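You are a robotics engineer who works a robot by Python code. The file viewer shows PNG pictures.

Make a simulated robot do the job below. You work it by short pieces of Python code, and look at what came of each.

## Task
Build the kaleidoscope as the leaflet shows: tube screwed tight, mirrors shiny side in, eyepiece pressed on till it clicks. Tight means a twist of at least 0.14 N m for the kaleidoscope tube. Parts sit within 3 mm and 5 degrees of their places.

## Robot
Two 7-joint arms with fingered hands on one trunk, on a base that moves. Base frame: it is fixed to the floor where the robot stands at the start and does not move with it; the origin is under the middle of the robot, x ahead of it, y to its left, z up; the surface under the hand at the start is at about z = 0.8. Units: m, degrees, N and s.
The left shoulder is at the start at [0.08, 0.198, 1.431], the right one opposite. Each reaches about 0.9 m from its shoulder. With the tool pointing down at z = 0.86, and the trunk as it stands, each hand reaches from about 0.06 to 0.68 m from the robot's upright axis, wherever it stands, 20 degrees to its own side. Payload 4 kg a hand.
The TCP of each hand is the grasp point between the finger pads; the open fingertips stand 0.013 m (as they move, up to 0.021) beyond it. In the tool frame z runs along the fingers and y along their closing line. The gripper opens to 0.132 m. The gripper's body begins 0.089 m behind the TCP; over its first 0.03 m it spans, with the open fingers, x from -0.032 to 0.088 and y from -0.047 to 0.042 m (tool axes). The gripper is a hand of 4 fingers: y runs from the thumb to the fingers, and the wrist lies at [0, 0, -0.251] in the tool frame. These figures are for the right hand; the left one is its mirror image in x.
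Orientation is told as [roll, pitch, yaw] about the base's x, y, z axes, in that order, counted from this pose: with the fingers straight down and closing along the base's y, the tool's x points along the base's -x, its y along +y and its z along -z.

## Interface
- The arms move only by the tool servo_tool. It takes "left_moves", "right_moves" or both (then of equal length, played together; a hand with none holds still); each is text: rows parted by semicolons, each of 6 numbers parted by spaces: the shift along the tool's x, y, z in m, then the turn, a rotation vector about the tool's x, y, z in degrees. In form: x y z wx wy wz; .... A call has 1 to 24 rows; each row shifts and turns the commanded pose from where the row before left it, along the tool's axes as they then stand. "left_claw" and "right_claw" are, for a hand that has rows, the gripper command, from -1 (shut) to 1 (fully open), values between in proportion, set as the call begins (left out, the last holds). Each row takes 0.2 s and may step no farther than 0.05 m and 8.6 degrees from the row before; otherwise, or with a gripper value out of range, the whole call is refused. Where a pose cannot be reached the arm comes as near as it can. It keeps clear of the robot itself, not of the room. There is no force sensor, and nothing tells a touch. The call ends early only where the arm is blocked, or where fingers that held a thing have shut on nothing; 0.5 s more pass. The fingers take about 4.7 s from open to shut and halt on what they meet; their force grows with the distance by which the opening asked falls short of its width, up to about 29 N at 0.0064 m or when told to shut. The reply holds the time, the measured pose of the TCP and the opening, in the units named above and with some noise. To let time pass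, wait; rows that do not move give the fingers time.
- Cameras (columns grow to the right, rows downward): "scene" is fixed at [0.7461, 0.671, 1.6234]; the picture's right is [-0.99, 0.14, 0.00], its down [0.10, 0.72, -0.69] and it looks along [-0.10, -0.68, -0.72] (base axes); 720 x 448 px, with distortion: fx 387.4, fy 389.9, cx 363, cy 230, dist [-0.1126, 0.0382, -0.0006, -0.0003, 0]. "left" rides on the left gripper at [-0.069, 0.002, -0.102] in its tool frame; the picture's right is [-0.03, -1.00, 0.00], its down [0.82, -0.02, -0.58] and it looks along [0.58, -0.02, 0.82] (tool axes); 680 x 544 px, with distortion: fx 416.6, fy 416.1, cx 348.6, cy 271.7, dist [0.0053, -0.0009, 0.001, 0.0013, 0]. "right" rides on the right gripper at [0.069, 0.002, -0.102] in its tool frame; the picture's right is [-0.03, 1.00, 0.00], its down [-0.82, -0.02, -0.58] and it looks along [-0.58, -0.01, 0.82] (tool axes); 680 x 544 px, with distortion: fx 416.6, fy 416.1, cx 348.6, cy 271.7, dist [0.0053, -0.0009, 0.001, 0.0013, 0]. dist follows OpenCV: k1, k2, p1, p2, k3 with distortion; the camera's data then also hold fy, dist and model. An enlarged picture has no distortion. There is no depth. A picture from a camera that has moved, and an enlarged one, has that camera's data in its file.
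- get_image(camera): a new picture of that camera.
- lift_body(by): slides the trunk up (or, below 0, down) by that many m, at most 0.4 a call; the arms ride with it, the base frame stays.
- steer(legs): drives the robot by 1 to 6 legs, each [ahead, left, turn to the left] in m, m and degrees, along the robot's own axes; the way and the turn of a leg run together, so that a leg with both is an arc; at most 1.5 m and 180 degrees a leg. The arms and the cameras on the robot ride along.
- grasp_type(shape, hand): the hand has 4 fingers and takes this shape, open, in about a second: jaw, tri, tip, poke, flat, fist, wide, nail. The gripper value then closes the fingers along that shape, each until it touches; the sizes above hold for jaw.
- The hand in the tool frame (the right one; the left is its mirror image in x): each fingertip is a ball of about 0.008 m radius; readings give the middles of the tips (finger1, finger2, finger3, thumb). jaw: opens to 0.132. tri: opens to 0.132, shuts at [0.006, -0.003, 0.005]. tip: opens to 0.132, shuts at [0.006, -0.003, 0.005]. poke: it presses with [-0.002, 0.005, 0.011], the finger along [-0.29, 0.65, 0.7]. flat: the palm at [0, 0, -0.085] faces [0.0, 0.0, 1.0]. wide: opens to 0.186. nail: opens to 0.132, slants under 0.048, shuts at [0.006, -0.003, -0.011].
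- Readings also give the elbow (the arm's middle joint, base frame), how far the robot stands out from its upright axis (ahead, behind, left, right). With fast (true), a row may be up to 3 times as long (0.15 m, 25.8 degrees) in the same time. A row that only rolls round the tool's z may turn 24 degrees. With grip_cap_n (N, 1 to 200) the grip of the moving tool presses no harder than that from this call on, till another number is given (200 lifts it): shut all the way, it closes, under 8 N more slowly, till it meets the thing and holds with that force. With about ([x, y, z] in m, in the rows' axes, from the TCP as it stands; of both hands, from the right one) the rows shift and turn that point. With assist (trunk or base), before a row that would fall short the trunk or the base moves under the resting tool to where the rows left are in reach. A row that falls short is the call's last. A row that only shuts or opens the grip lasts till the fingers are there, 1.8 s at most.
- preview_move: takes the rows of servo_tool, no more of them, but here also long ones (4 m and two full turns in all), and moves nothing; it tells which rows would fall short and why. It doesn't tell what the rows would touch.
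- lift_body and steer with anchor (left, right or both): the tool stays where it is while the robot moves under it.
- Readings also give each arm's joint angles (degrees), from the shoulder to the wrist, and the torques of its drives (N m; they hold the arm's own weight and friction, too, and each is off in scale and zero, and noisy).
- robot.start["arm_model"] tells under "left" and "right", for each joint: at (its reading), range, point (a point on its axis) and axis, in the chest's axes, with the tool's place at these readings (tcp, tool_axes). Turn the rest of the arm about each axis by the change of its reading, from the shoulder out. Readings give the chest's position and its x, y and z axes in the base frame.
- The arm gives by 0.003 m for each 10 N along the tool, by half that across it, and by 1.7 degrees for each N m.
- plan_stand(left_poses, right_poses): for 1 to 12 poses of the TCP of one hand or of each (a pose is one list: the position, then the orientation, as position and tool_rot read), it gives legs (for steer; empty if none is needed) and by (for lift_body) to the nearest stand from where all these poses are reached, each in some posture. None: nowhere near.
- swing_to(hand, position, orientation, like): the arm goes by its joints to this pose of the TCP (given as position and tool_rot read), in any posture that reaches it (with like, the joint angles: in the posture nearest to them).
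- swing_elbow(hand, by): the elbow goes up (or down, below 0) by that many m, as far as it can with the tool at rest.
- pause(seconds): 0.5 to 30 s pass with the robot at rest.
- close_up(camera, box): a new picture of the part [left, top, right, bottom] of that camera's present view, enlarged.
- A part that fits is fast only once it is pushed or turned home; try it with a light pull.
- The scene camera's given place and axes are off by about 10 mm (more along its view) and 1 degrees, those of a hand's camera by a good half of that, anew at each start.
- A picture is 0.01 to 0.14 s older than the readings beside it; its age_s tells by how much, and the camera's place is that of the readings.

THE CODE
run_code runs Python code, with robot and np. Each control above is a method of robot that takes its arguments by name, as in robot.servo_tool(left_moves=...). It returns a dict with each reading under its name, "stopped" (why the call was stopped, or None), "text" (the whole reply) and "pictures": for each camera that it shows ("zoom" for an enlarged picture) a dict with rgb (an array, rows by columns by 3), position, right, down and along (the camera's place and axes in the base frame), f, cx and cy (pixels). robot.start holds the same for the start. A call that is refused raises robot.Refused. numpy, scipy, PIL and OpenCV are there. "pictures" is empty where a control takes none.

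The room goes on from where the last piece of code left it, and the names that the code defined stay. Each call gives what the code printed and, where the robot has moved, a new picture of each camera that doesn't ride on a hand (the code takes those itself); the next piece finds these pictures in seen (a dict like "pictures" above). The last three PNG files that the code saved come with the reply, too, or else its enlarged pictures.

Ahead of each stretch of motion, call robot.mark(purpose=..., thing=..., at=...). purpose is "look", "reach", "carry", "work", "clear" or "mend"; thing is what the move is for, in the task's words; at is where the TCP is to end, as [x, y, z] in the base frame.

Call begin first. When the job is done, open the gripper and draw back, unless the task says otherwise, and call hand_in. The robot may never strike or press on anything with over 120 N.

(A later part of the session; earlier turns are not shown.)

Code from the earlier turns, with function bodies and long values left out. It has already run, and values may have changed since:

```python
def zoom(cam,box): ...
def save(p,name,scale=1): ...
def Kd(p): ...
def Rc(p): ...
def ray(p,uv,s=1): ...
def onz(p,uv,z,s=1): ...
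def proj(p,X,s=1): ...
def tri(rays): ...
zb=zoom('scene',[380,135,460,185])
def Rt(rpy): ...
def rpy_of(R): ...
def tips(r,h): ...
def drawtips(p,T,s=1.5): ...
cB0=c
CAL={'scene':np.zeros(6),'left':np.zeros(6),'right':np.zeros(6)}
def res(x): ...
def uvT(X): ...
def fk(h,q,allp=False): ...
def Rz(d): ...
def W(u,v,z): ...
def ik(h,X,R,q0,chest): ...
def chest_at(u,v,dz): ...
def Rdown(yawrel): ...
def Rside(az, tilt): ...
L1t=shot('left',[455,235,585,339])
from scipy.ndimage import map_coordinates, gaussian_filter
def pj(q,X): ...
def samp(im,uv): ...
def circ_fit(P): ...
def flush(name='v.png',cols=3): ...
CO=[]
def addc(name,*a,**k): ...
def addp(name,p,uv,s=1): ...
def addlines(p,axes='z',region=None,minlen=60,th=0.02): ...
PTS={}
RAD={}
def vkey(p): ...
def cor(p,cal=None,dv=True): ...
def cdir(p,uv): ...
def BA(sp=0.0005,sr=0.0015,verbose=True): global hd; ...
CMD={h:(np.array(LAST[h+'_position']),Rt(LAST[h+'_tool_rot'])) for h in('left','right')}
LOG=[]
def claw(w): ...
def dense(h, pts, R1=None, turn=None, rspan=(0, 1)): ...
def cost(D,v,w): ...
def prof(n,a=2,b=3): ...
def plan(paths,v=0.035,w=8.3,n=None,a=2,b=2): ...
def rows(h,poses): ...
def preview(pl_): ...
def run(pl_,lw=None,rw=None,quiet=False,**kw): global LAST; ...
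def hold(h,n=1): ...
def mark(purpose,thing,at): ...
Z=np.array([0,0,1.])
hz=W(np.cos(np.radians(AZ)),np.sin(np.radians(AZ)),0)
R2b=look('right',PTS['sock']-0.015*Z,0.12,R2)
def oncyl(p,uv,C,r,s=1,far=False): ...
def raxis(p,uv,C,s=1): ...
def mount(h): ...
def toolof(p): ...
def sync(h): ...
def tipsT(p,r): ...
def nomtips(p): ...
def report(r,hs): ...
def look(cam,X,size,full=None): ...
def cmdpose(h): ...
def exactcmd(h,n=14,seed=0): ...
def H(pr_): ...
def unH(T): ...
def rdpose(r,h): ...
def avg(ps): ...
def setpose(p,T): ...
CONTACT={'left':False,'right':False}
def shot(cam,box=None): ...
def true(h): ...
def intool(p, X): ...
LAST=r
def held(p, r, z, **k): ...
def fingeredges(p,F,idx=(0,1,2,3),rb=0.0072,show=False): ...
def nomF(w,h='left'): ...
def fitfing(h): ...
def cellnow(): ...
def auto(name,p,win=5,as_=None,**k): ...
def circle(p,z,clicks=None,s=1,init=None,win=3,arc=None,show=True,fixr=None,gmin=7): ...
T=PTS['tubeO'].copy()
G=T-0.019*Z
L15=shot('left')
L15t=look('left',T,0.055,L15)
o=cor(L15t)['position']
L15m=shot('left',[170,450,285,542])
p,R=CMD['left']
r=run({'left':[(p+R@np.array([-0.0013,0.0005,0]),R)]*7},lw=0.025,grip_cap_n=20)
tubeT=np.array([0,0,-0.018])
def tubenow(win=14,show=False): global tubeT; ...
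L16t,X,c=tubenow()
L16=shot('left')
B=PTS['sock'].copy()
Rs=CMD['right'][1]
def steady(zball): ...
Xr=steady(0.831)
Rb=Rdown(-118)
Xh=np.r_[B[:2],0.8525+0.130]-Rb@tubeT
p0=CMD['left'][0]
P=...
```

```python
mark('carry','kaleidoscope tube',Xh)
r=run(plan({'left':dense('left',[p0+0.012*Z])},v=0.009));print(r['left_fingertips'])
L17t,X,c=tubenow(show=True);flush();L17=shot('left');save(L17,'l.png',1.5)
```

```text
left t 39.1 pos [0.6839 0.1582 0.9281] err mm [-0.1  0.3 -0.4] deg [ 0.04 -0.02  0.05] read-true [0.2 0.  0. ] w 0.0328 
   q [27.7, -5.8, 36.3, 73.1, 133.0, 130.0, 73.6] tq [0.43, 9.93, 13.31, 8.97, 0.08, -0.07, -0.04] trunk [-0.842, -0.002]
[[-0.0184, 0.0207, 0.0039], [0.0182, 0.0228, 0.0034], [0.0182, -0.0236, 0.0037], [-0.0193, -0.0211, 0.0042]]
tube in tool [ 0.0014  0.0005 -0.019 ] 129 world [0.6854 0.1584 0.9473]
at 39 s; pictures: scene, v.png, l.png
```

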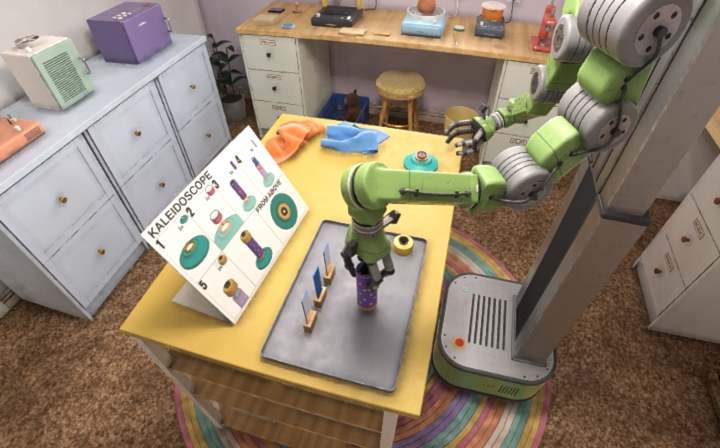

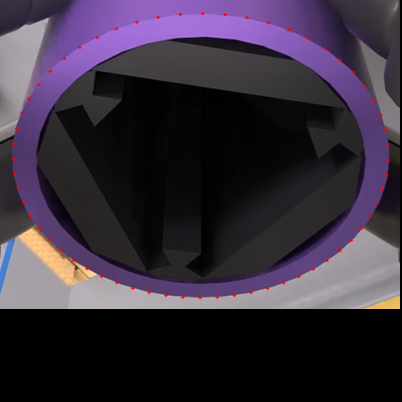

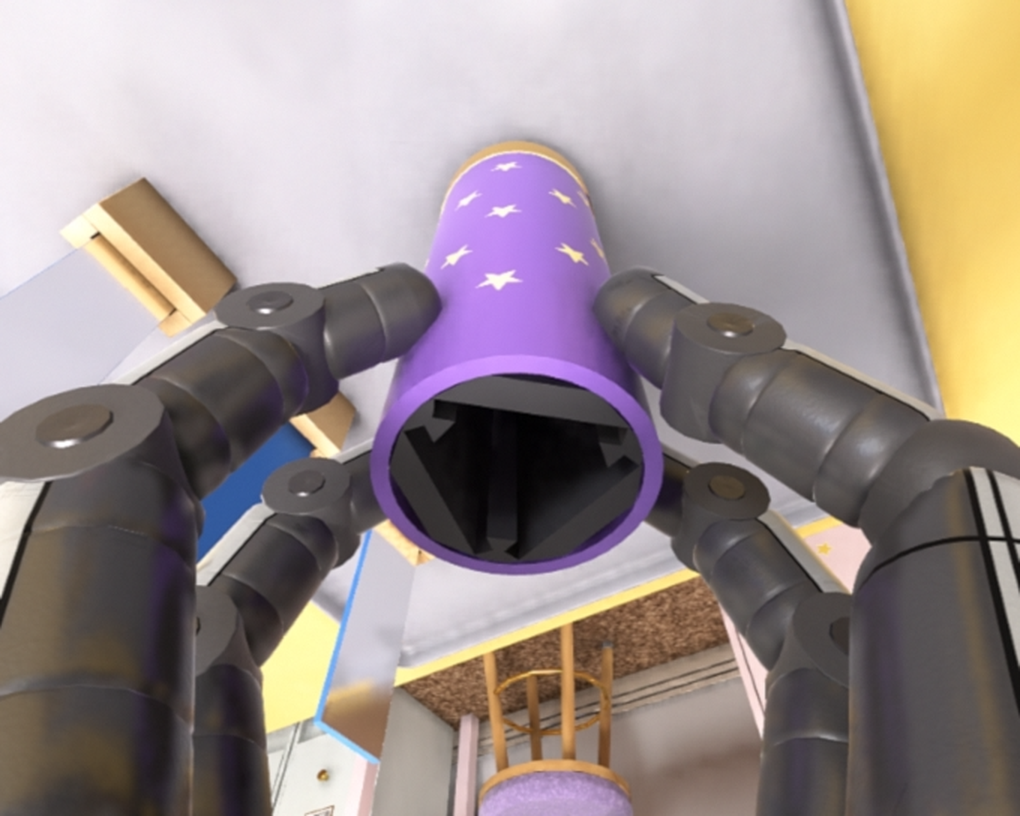

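```python
tubeT=np.array([0.0003,0.0006,-0.0195]);Xh=np.r_[B[:2],0.853+0.130]-Rb@tubeT;p0=CMD['left'][0]
P=plan({'left':dense('left',[p0+0.03*Z,np.r_[p0[:2],0.99],np.r_[Xh[:2],0.992],Xh],Rb,rspan=(0.1,0.9)),'right':dense('right',[Xr+0.02*Z,Xr])},v=0.036,a=3,b=4)
mark('carry','kaleidoscope tube',Xh)
r=run(P);print(r['left_fingertips'])
L18=shot('left');R18=shot('right');L18b=look('left',B+0.01*Z,0.09,L18);R18b=look('right',B+0.005*Z,0.075,R18);S18=look('scene',B+0.07*Z,0.24)
save(L18b,'a.png',1.5);save(R18b,'b.png',1.5);save(S18,'c.png',1.6)
```

```text
left t 44.7 pos [ 0.4229 -0.3706  0.9627] err mm [-1.1 -0.9 -0.8] deg [-0.07 -0.1  -0.08] read-true [ 0.1 -0.3  0.5] w 0.0323 
   q [-51.0, 26.4, 12.1, 65.0, 133.0, 129.8, 156.3] tq [0.51, 15.27, 14.35, 9.6, 0.14, -0.07, -0.05] trunk [-0.842, -0.002]
right t 44.7 pos [ 0.3877 -0.3777  0.8498] err mm [-1.5  0.   0.1] deg [0.06 0.05 0.03] read-true [ 1.1 -0.6  0.5] w 0.056 
   q [58.5, -35.4, 47.2, 40.2, 103.7, -98.4, -7.4] tq [0.12, 1.34, 7.06, 4.87, 0.81, -0.08, -0.08] trunk [-0.842, -0.002]
[[-0.0184, 0.0207, 0.0039], [0.0182, 0.0228, 0.0034], [0.0182, -0.0236, 0.0037], [-0.0193, -0.0211, 0.0042]]
at 45 s; pictures: scene, a.png, b.png, c.png
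```

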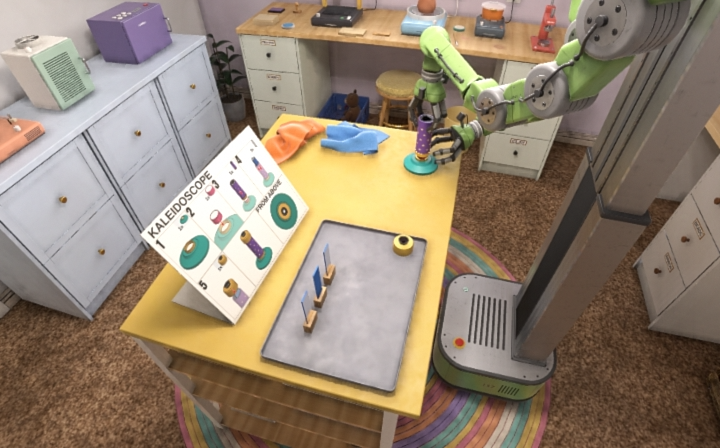

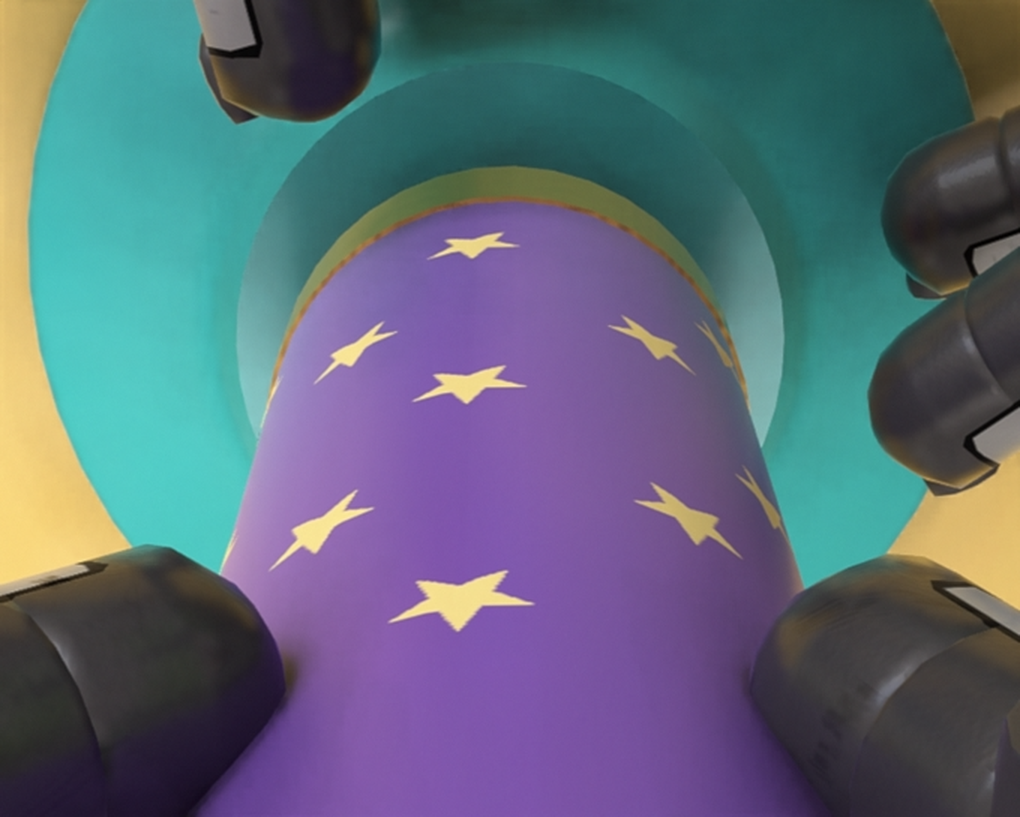

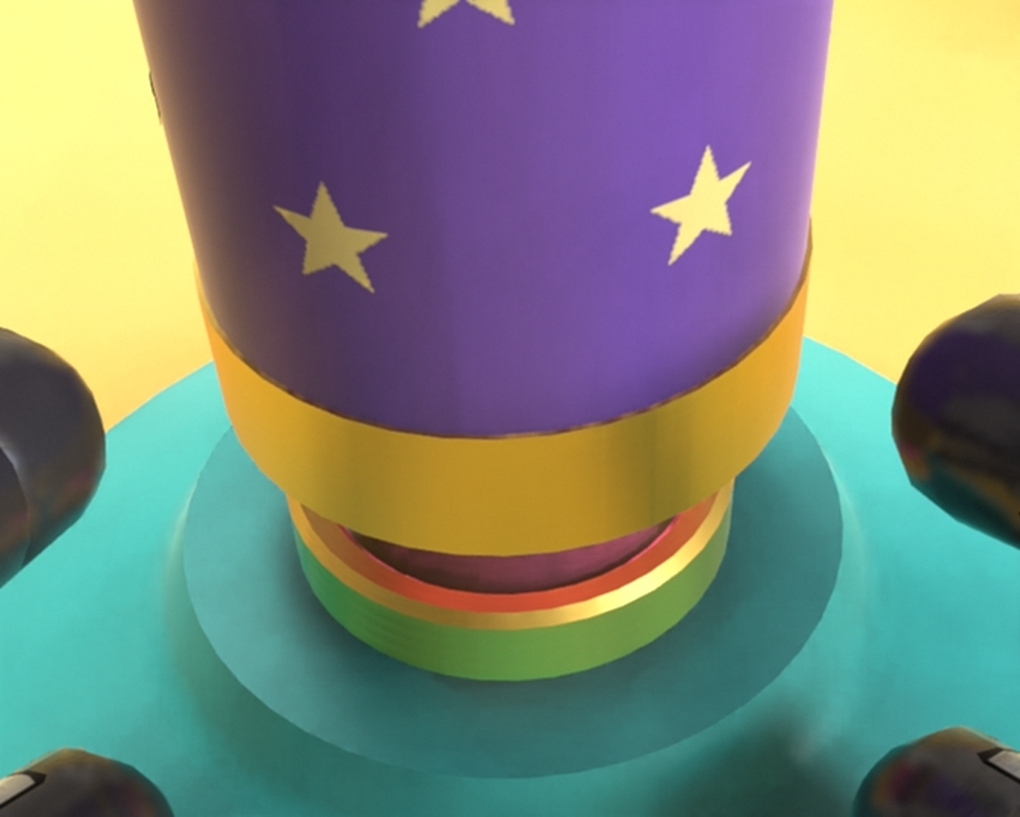

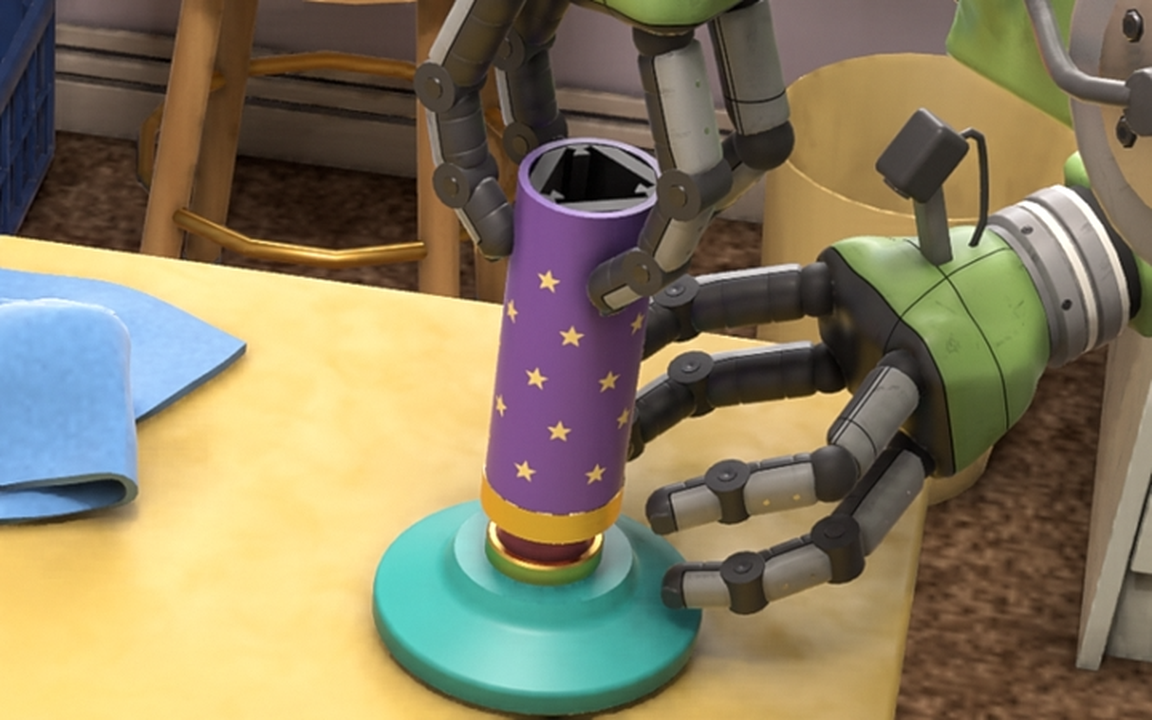

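```python
for p in (L18b,R18b,S18): auto('step',p,win=10 if p is not S18 else 3)
RR=0.025
addc('_ringB',R18b,0.852,[(236,432),(300,500),(510,556),(700,503),(785,412)],1.5,win=3,arc=[(-72,72)])
addc('_ringB',L18b,0.852,[(310,280),(400,193),(510,166),(620,197),(700,272)],1.5,win=3,arc=[(-62,62)],fixr=RR)
addc('_ringB',S18,0.852,[(487,514),(510,534),(555,545),(595,537),(616,520)],1.6,win=2,arc=[(-80,80)],fixr=RR)
addc('_tubeH',S18,0.982,[(518,172),(590,138),(590,218),(545,207),(640,152)],1.6,win=2,arc=[(-220,40)])
L18t=look('left',CO[-1][1]['C'],0.06);addc('_tubeH',L18t,0.982,init=[*CO[-1][1]['C'][:2],0.0244],win=12)
flush(cols=4);BA(sp=0.0006,sr=0.0012,verbose=False)
print(PTS['_ringB']-PTS['step'],PTS['_tubeH']-PTS['step'],RAD['_ringB'],RAD['_tubeH'],PTS['step'],CAL)
print(intool(L18t,PTS['_tubeH']),intool(L18t,PTS['_ringB']),intool(R18b,PTS['step']),Rs.T@(PTS['step']-CMD['right'][0]))
```

```text
step left [ 0.4249 -0.3701  0.8305] 0.03213 94
step right [ 0.4243 -0.3697  0.8305] 0.03215 109
step scene [ 0.4245 -0.3697  0.8305] 0.03201 108
_ringB right [ 0.4232 -0.3704  0.852 ] 0.02504 68
_ringB left [ 0.4242 -0.3709  0.852 ] 0.025 62
_ringB scene [ 0.4241 -0.3695  0.852 ] 0.025 77
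_tubeH scene [ 0.4237 -0.3686  0.982 ] 0.02486 130
_tubeH left [ 0.4246 -0.3695  0.982 ] 0.0245 108
[-0.0006 -0.0007  0.0211] [-0.0004  0.0007  0.1514] 0.025038019352021247 0.024497534505845388 [ 0.4246 -0.37    0.8304] {'scene': array([-0.0095, -0.0144, -0.0047, -0.01  ,  0.0014,  0.0053]), 'left': array([ 0.0004,  0.0059,  0.0069,  0.    , -0.0022,  0.0029]), 'right': array([-0.007 ,  0.0062,  0.0034,  0.0027,  0.0028,  0.0006])}
[ 0.0014  0.0002 -0.019 ] [0.0003 0.0009 0.1113] [-0.0068 -0.      0.041 ] [-0.0072 -0.      0.0403]
at 45 s; pictures: v.png
```

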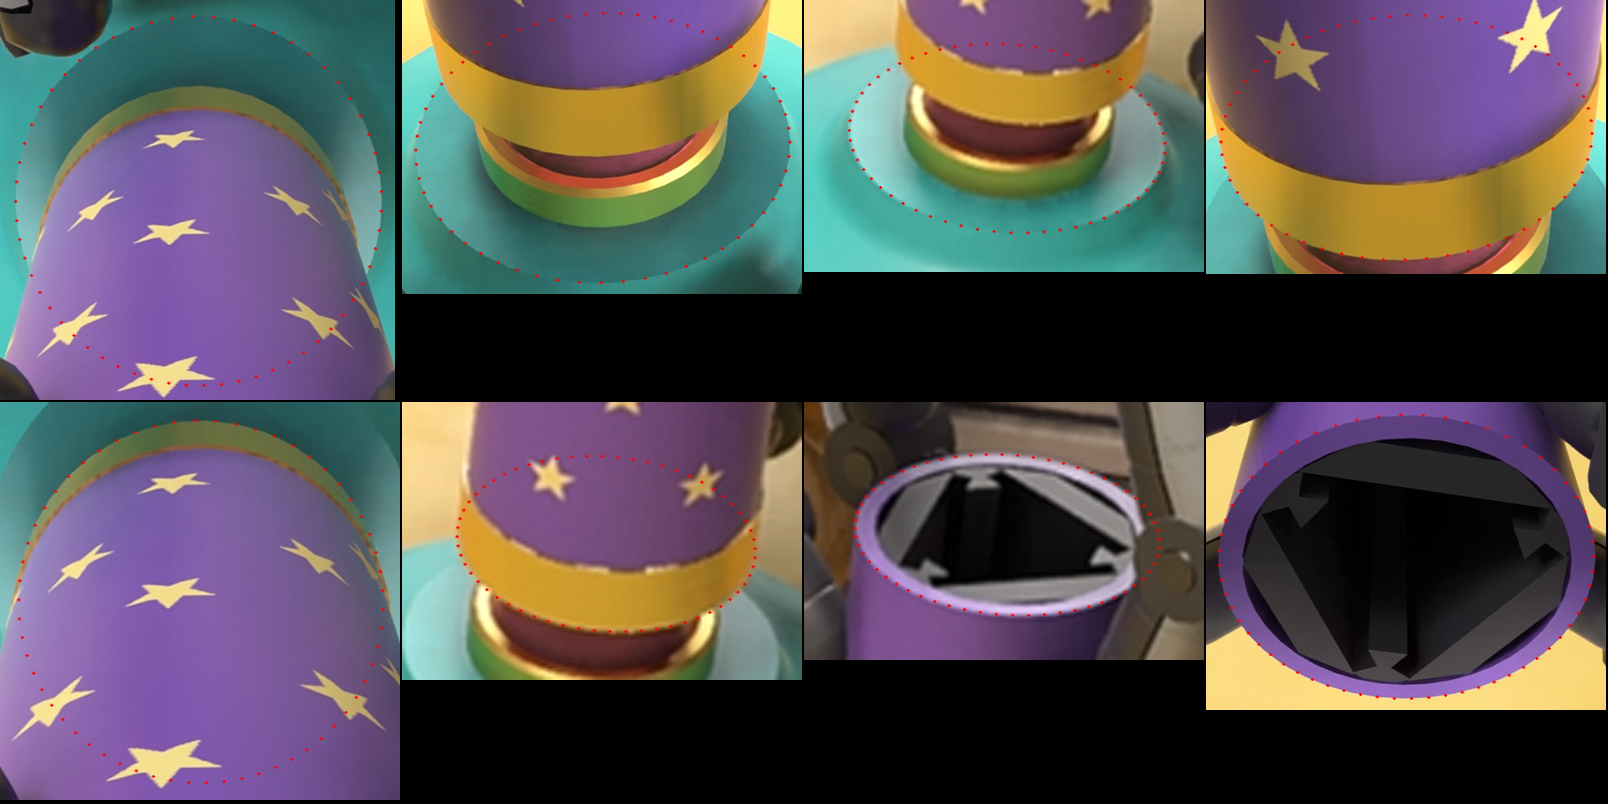

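```python
CO[:]=[(n,c) for n,c in CO if n!='_tubeH']
tq0={h:np.array(LAST[h+'_joint torques']) for h in('left','right')}
p,R=CMD['left'];p1=p+np.array([0.0006,0.0006,0]);q,Rq=CMD['right']
mark('carry','kaleidoscope tube',p1-0.0125*Z)
r=run({'left':[(p1-z*Z,R) for z in (0.002,0.006,0.009,0.011,0.0125)],'right':[(q-z*Z,Rq) for z in (0.003,0.006,0.008,0.0092,0.010)]})
CONTACT['right']=True
print(r['right_fingertips'])
def ringcheck(z0,show=True,savepics=True):
    # offset of the tube's bottom ring from the base's step, from the three cameras (each relative within one picture)
    Bs=PTS['step'];ps=[look('left',Bs+0.01*Z,0.09),look('right',Bs+0.008*Z,0.08),look('scene',Bs+0.03*Z,0.1)];rays=[];out=[]
    for p in ps:
        sc=p['cam']=='scene'
        s=circle(p,Bs[2],init=[*Bs[:2],RAD['step']],win=3 if sc else 10,show=False,arc=[(-115,115)]);o=cor(p)['position'];S=s['C'] if sc else o+(s['C']-o)*RAD['step']/s['r']
        best=None
        for dz in np.arange(-0.003,0.0031,0.001):
            try: c=circle(p,Bs[2]+z0+dz,init=[*s['C'][:2],0.025],win=2 if sc else 4,arc=[(-60,60)],fixr=0.025*(1 if sc else s['r']/RAD['step']),show=False)
            except Exception: continue
            if best is None or c['n']>best['n']: best=c
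        c=circle(p,best['C'][2],init=[*best['C'][:2],best['r']],win=2,arc=[(-60,60)],fixr=best['r'],show=show)
        v=c['C']-o;rays.append((o-S,v/np.linalg.norm(v)));out.append((s['n'],c['n'],((s['C']-Bs)[:2]*1e3).round(1).tolist()))
    X,e=tri(rays);print('ring-step mm',(X*1e3).round(2),np.round(np.array(e)*1e3,2),out)
    if show: flush()
    if savepics: save(ps[1],'b.png',1.3);save(ps[2],'c.png',1.4)
    return X,ps
X,ps=ringcheck(0.0086)
```

```text
left t 46.6 pos [ 0.424  -0.3697  0.9509] err mm [-0.6 -0.6 -0.1] deg [-0.11 -0.15 -0.05] read-true [0.5 0.  0.2] w 0.0326 
   q [-50.7, 27.0, 10.4, 64.0, 135.2, 126.5, 158.1] tq [0.24, 15.09, 14.41, 9.47, 0.04, -0.08, -0.04] trunk [-0.842, -0.002]
right t 46.6 pos [ 0.389  -0.3799  0.8435] err mm [-0.2 -2.2  3.8] deg [ 0.36 -0.28 -0.17] read-true [ 1.   0.  -0.1] w 0.0563 
   q [58.2, -33.1, 45.2, 38.5, 104.1, -97.9, -8.5] tq [0.4, -0.65, 3.39, 2.17, -1.87, 0.46, -0.3] trunk [-0.842, -0.002]
[[0.0182, 0.0358, 0.0044], [-0.0182, 0.0361, 0.0049], [-0.018, -0.0371, 0.0048], [0.0182, -0.0353, 0.0055]]
ring-step mm [0.22 0.29 9.35] [0.23 0.2  0.1 ] [(101, 60, [-0.1, -0.4]), (109, 58, [-0.9, -1.2]), (103, 60, [-0.1, 0.0])]
at 47 s; pictures: scene, v.png, b.png, c.png
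```

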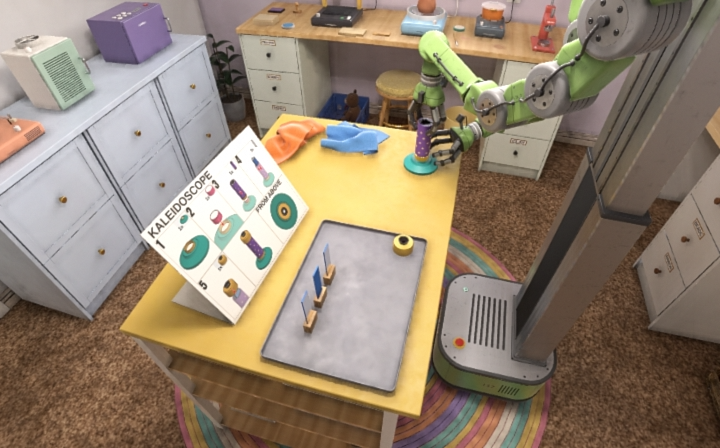

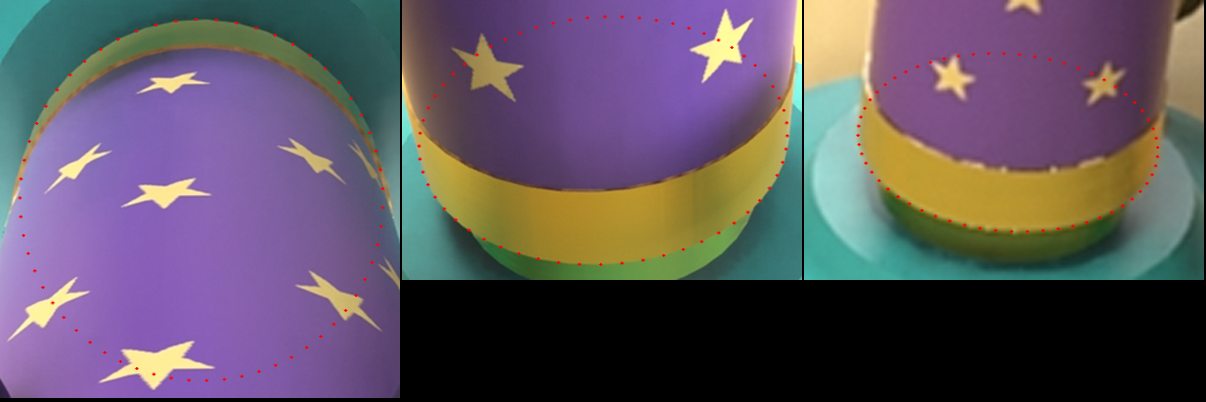

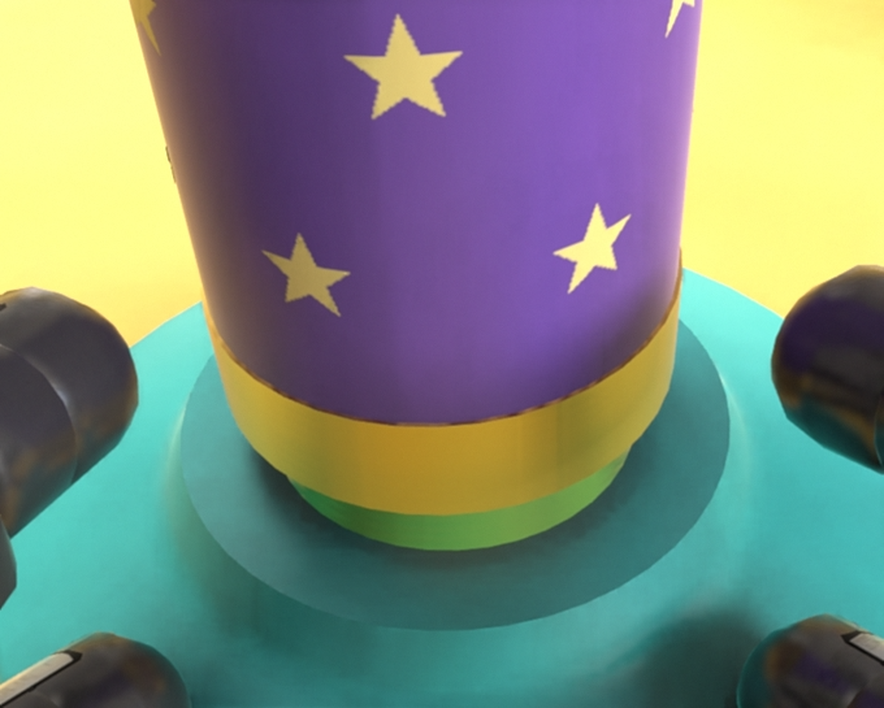

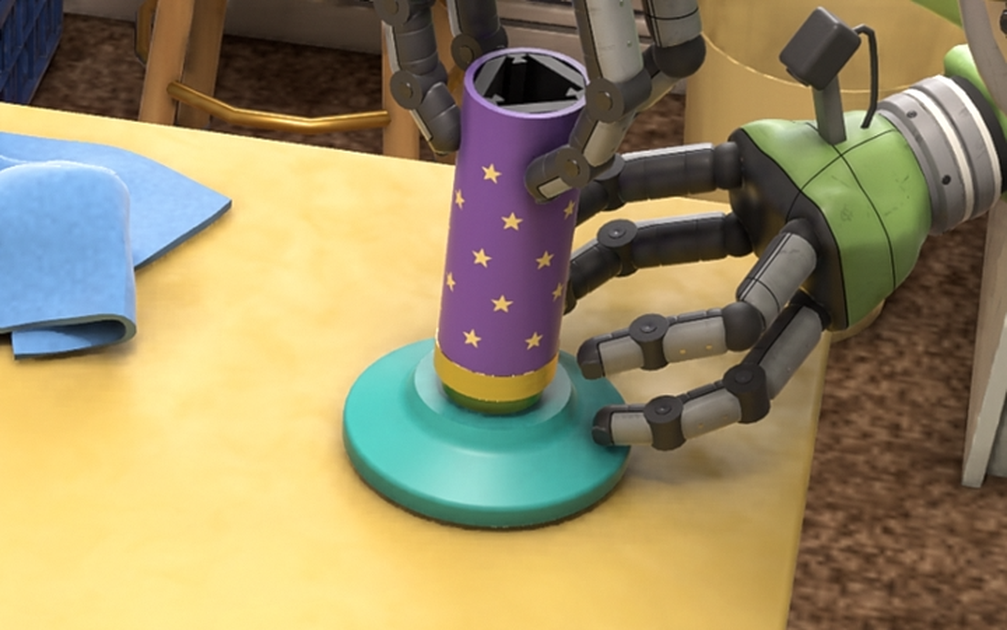

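```python
def jac(r,h):
    p,R,P,A=fk(h,r[h+'_joint angles'],True);cR=np.array(r['chest axes']).T
    return np.c_[np.cross(A,p-P)@cR.T,A@cR.T]
def force(r,h,base):
    J=jac(r,h);d=np.array(r[h+'_joint torques'])-base;sg=np.array([.45,.45,.4,.35,.04,.04,.03])
    F=np.linalg.lstsq(J[:,:3]/sg[:,None],d/sg,rcond=None)[0];return F.round(1)
tqL=(tq0['left']+np.array(LAST['left_joint torques']))/2
print('right pushes',force(LAST,'right',tq0['right']))
print('J7 free',np.mean([l['r']['left_joint torques'][6] for l in LOG]),np.std([l['r']['left_joint torques'][6] for l in LOG]))
p,R=CMD['left'];p1=p+np.array([-0.0002,-0.0002,0])
mark('carry','kaleidoscope tube',p1-0.004*Z)
r=run({'left':[(p1-z*Z,R) for z in (0.0015,0.003,0.004)]});CONTACT['left']=True
print(force(r,'left',tqL),r['left_fingertips'])
X,ps=ringcheck(0.0065)
```

```text
right pushes [ -1.6  -0.5 -14.2]
J7 free -0.04000000000000001 0.02809757434745082
left t 47.7 pos [ 0.4236 -0.3698  0.9485] err mm [-0.8 -0.5  1.5] deg [-0.09 -0.25 -0.01] read-true [-0.5  0.1  0.1] w 0.0323 
   q [-50.8, 27.1, 10.1, 63.9, 135.5, 125.8, 158.6] tq [0.03, 13.4, 11.89, 7.32, -0.08, 0.13, -0.06] trunk [-0.842, -0.002]
[ 0.1  2.  -3.6] [[-0.0181, 0.022, 0.0036], [0.0182, 0.0228, 0.0034], [0.0181, -0.0225, 0.0036], [-0.0184, -0.0199, 0.0039]]
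ring-step mm [-0.   -0.05  7.47] [0.25 0.24 0.12] [(103, 60, [0.1, 0.2]), (107, 57, [-0.5, -0.9]), (102, 60, [0.4, 0.5])]
at 48 s; pictures: scene, v.png, b.png, c.png
```

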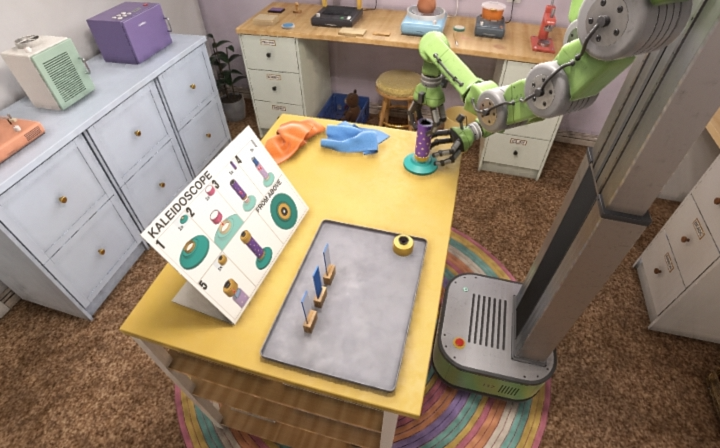

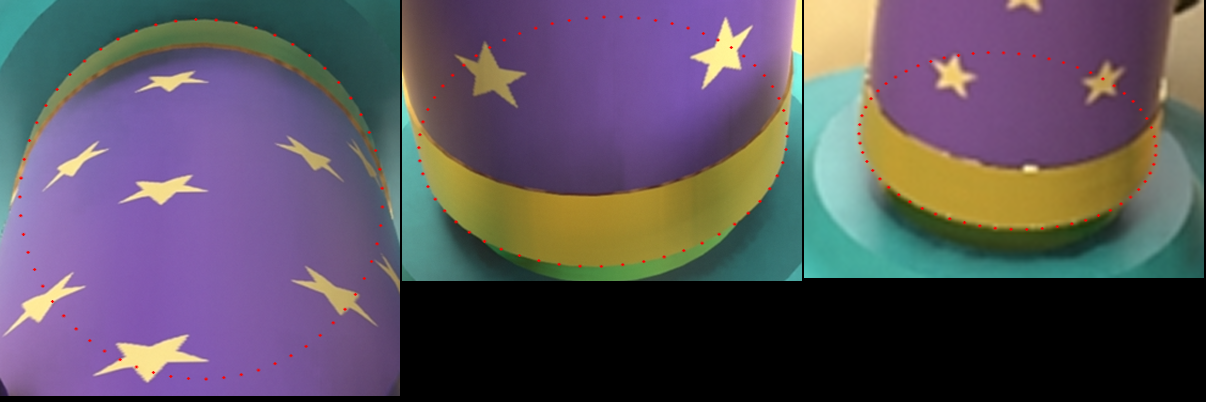

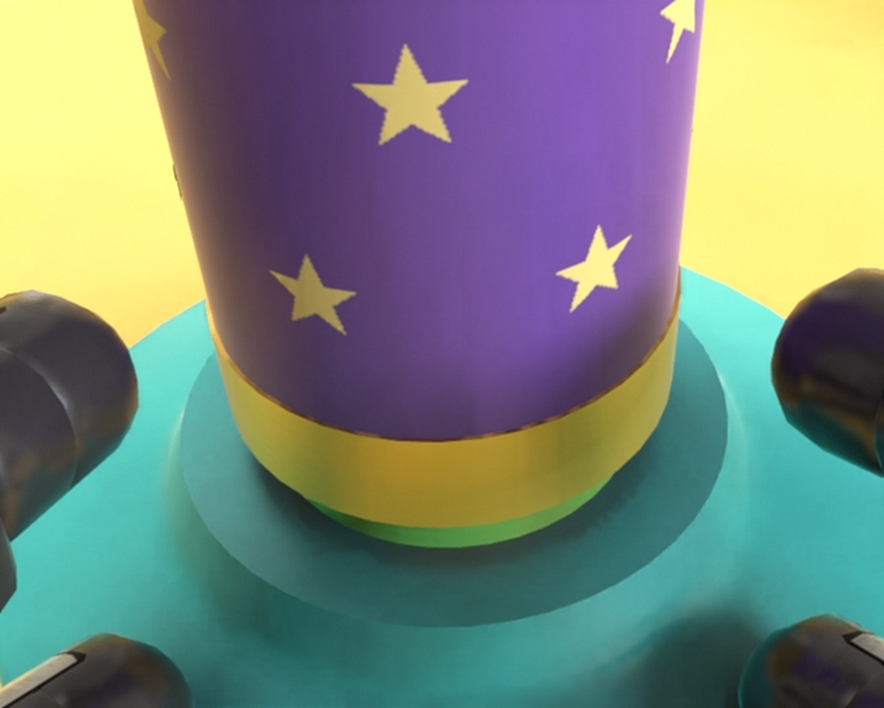

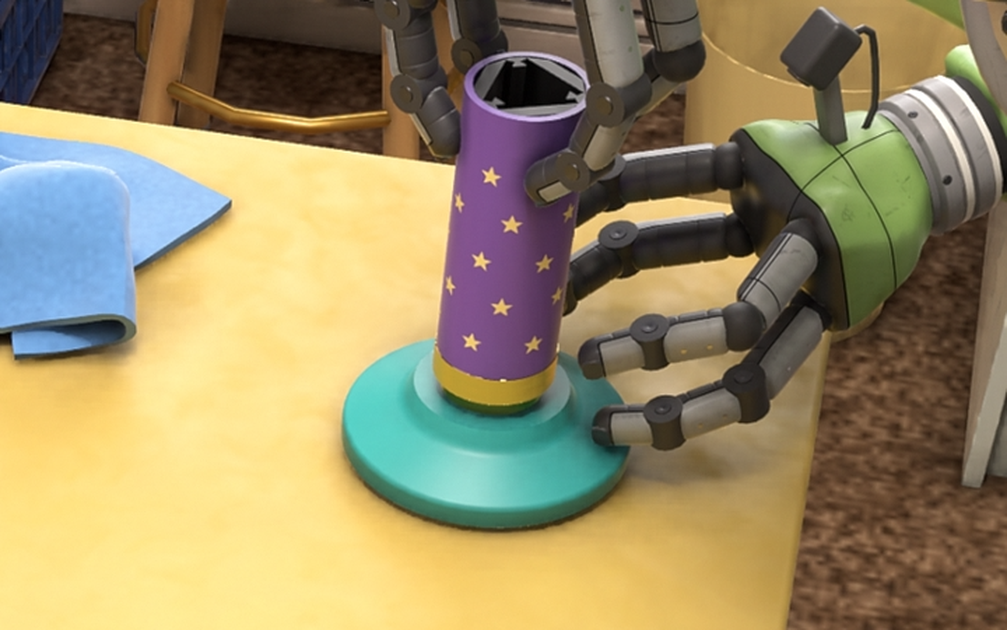

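```python
# slot model from the early picture of the tube's top
zs=np.mean([PTS['ts'+n][2] for n in 'abcdef']);T0=PTS['tubeO'];print('insert below rim',T0[2]-zs)
cs=[(373,224),(802,299),(776,341),(724,334),(728,397),(777,366),(808,393),(431,647),(402,622),(443,594),(370,581),(374,618),(323,631),(271,301),(326,288),(331,329),(401,278),(350,267)]
Q=np.array([onz(cor(L1t),c,zs,1.5) for c in cs]);Q=Q-Q.mean(0)
n0=(Q[0]+Q[1])/2;a0=np.degrees(np.arctan2(n0[1],n0[0]));print(a0,(Q@Rz(a0)*1e3)[[0,1,2,3,4,16,17]].round(2))
def turn(deg,step=18,dz=0,**kw):
    p,R=CMD['left'];n=1
    while prof(n,1,1).sum()*step<abs(deg): n+=1
    s=np.cumsum(prof(n,1,1));s/=s[-1];p=p-dz*Z
    ps=([(p,R)] if dz else [])+[(p,R@Rz(deg*x)) for x in s]
    r=run({'left':ps},**kw);print('left pushes',force(r,'left',tqL),'J7',r['left_joint torques'][6],'right',force(r,'right',tq0['right']),r['right_joint torques'][4:],r['left_fingertips']);return r
mark('work','kaleidoscope tube',CMD['left'][0]-0.005*Z)
r=turn(120)
X,ps=ringcheck(0.0065)
```

```text
insert below rim 0.0005220317850531675
-33.61332215916673 [[ 13.62  15.42   0.  ]
 [ 13.77 -15.42   0.  ]
 [ 10.21 -15.4    0.  ]
 [ 10.04 -11.66   0.  ]
 [  5.17 -14.48   0.  ]
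 [  9.93  11.77   0.  ]
 [ 10.08  15.49   0.  ]]
left t 49.8 pos [ 0.425  -0.3687  0.9479] err mm [0.6 0.6 0.9] deg [-0.19  0.14  0.  ] read-true [-0.3 -0.  -0. ] w 0.0323 
   q [-50.5, 22.7, 20.3, 56.5, 137.2, 123.5, 39.9] tq [-1.21, 15.58, 15.27, 10.38, 0.42, 0.07, 0.0] trunk [-0.842, -0.002]
left pushes [-1.2 -0.8  1.4] J7 0.0 right [  1.2  -0.7 -14.2] [-1.58, 0.59, -0.41] [[-0.0181, 0.022, 0.0036], [0.0182, 0.0228, 0.0034], [0.0181, -0.0225, 0.0036], [-0.0193, -0.0213, 0.004]]
ring-step mm [0.01 0.09 6.43] [0.14 0.11 0.03] [(106, 60, [0.2, 0.1]), (111, 57, [-0.5, -0.9]), (109, 60, [0.4, 0.4])]
at 50 s; pictures: scene, v.png, b.png, c.png
```

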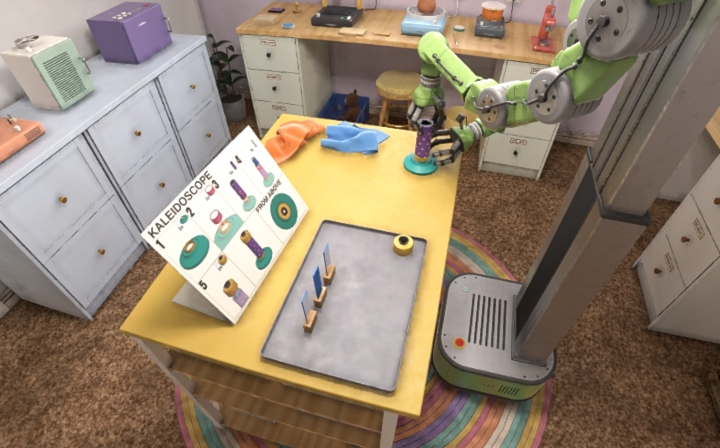

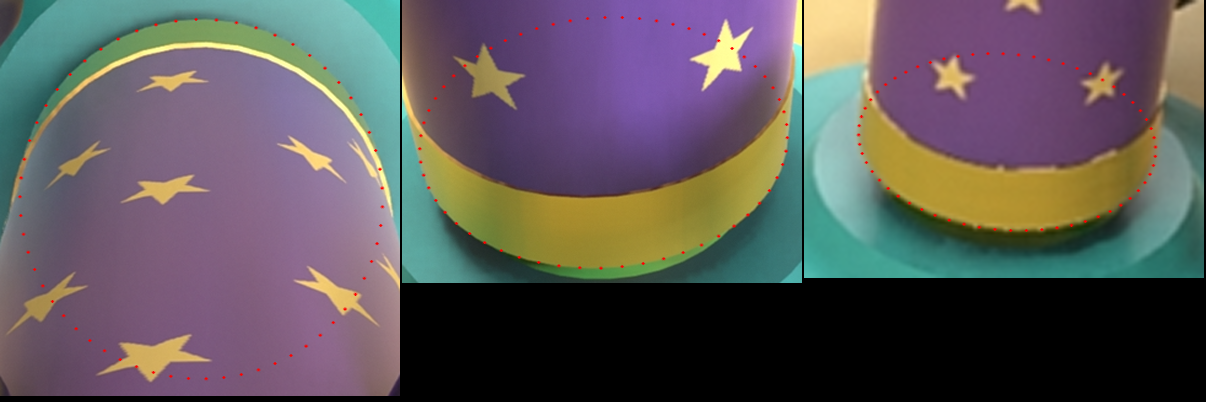

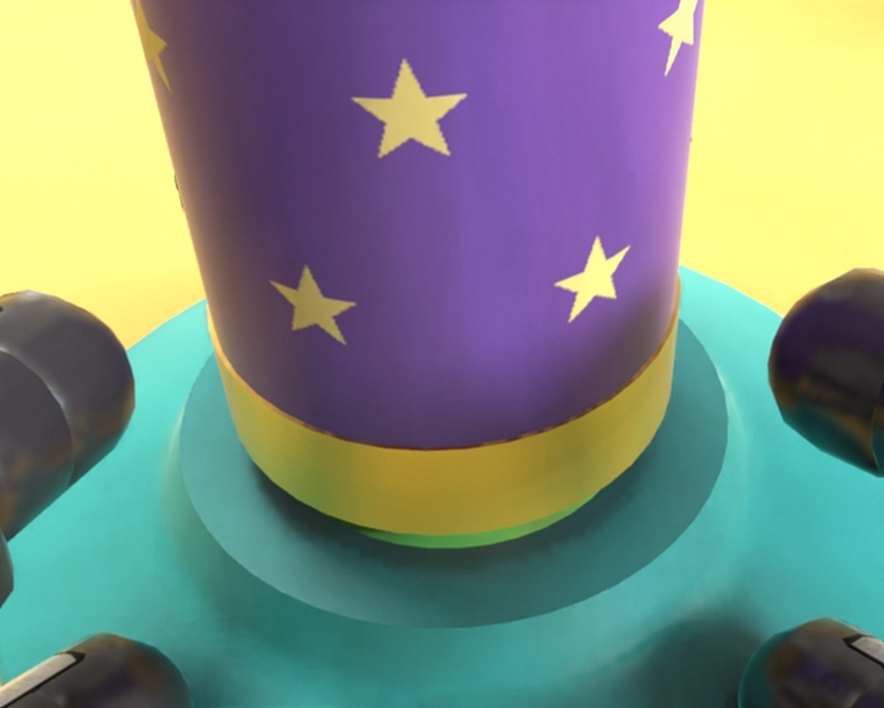

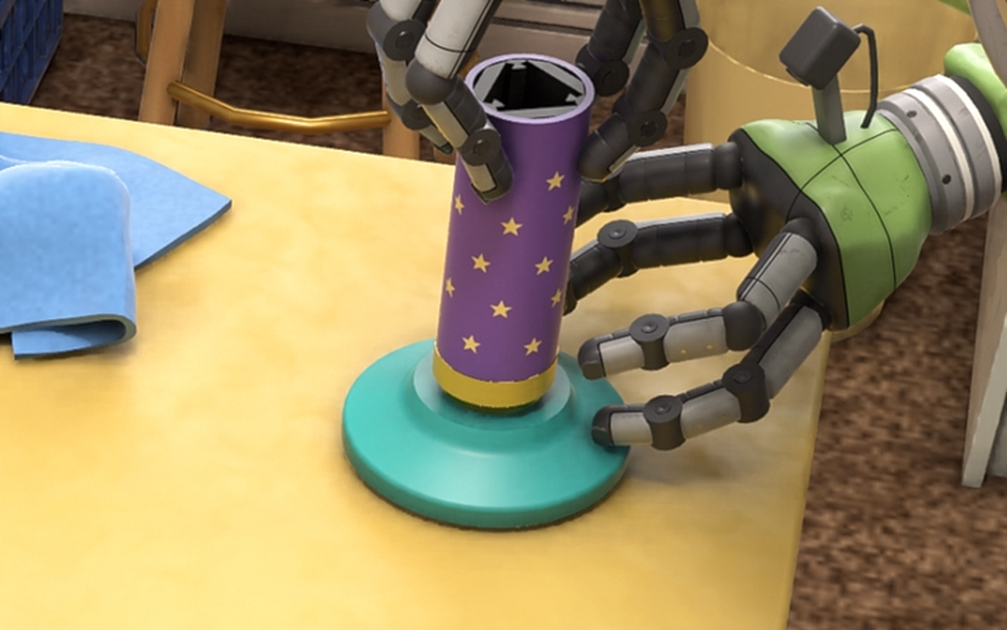

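```python
def turnrows(deg,dz=0,step=20,start=None):
    p,R=start or CMD['left'];sg=np.sign(deg);a=abs(deg)
    if a<=24: n=int(np.ceil(a/8));st=[(a/n,dz/n)]*n
    else:
        n=int(np.ceil((a-16)/step));st=[(8,dz*0.6)]+[((a-16)/n,0)]*n+[(8,dz*0.4)]
    ps=[]
    for d_,z_ in st: p=p+z_*R[:,2];R=R@Rz(sg*d_);ps.append((p,R))
    return ps
def state(r): print('left pushes',force(r,'left',tqL),'J7',r['left_joint torques'][6],'right',force(r,'right',tq0['right']),r['right_joint torques'][4:],r['left_fingertips'])
r=run({'left':turnrows(204,0.0017)});state(r)
X,ps=ringcheck(0.0045)
```

```text
left t 52.7 pos [ 0.4246 -0.3696  0.9457] err mm [ 0.2 -0.3  0.4] deg [-0.26 -0.25 -0.16] read-true [ 0.5 -0.   0.2] w 0.0321 
   q [-50.7, 15.9, 40.3, 37.6, 142.1, 114.5, -159.1] tq [0.72, 14.04, 15.0, 8.65, -0.04, 0.31, -0.09] trunk [-0.842, -0.002]
left pushes [-0.2  2.7  1.3] J7 -0.09 right [ -1.3  -1.3 -13.8] [-1.65, 0.61, -0.35] [[-0.0181, 0.022, 0.0036], [0.0182, 0.0228, 0.0034], [0.0181, -0.0225, 0.0036], [-0.0193, -0.0213, 0.004]]
ring-step mm [0.48 0.82 2.26] [0.5  1.31 1.14] [(108, 60, [1.0, 0.8]), (110, 57, [-0.7, -0.7]), (102, 60, [0.3, 0.4])]
at 53 s; pictures: scene, v.png, b.png, c.png
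```

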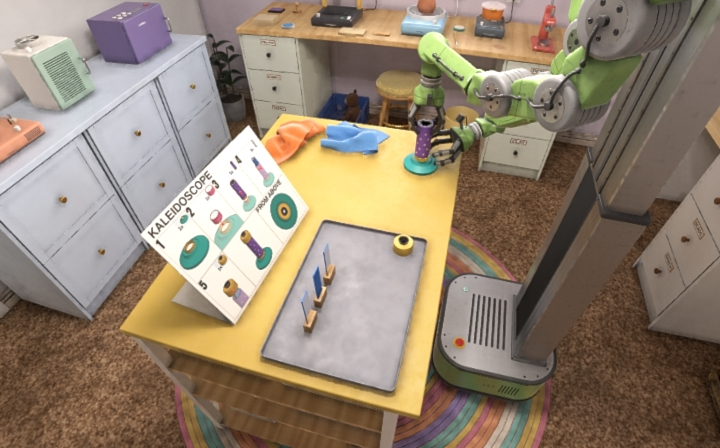

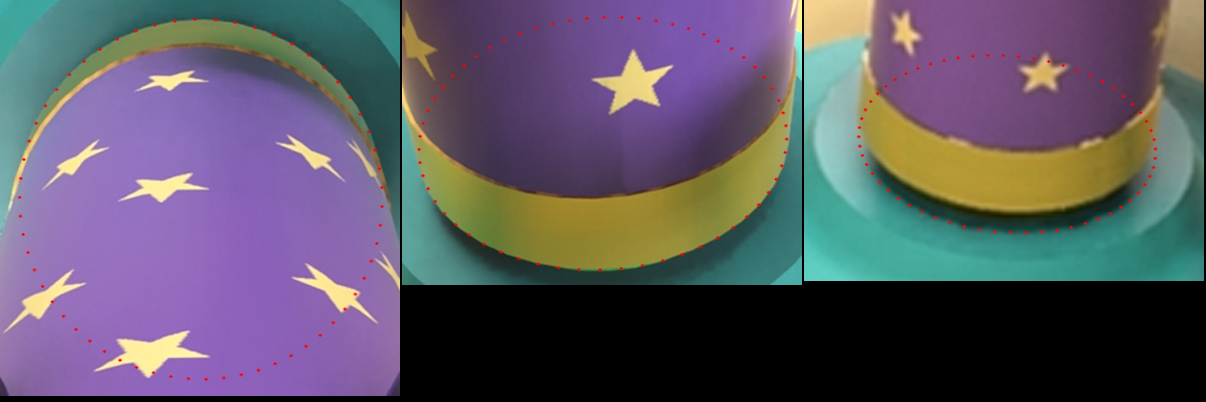

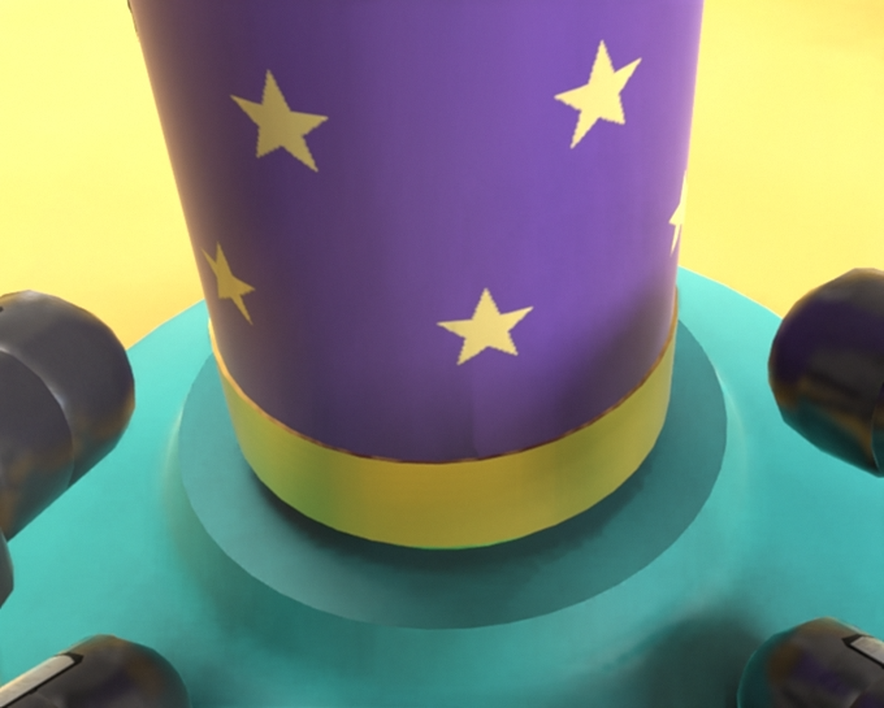

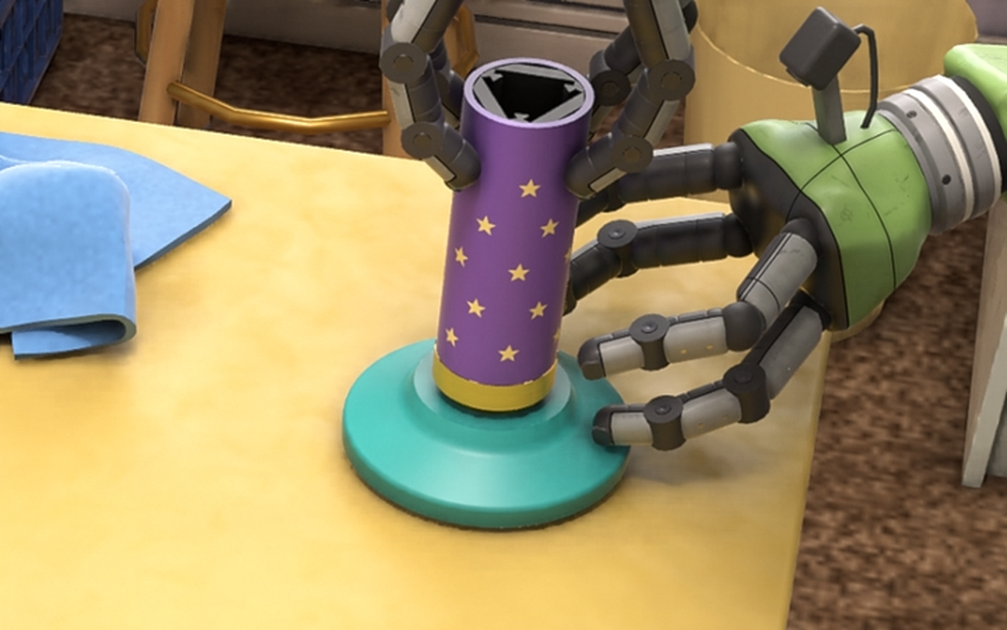

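```python
def ringheight(z0,show=False):
    Bs=PTS['step'];p=look('right',Bs+0.008*Z,0.08)
    s=circle(p,Bs[2],init=[*Bs[:2],RAD['step']],win=12,show=False,arc=[(-115,115)]);k=s['r']/RAD['step'];q=cor(p)
    im=gaussian_filter(p['rgb'].astype(float),(0.8,0.8,0));d=q['position'][:2]-s['C'][:2];t=np.radians(np.arange(-55,56,3.))+np.arctan2(d[1],d[0]);D=np.c_[np.cos(t),np.sin(t),0*t]*0.025*k
    zs=np.arange(z0-0.004,z0+0.004,2e-5);v=np.array([samp(im,pj(q,s['C']+D+z*k*Z))[:,0].mean() for z in zs]);g=np.gradient(gaussian_filter(v,3))
    print('ring above step mm',round(zs[g.argmax()]*1e3,2));return p
ringheight(0.0045)
mark('work','kaleidoscope tube',CMD['left'][0])
r=run(hold('left',1),lw=0.054);print(r['left_fingertips'])
save(shot('left'),'l.png')
```

```text
ring above step mm 4.72
left t 53.9 pos [ 0.4232 -0.3691  0.9462] err mm [-1.2  0.2  0.9] deg [-0.23 -0.2   0.09] read-true [ 0.3 -0.1  0.8] w 0.0551 
   q [-50.8, 16.0, 40.3, 37.6, 142.1, 114.5, -158.7] tq [0.37, 14.82, 15.14, 8.99, 0.1, -0.11, 0.01] trunk [-0.842, -0.002]
[[-0.0178, 0.0347, 0.0055], [0.0188, 0.0359, 0.0056], [0.0178, -0.0343, 0.0053], [-0.0199, -0.0356, 0.0053]]
at 54 s; pictures: scene, l.png
```

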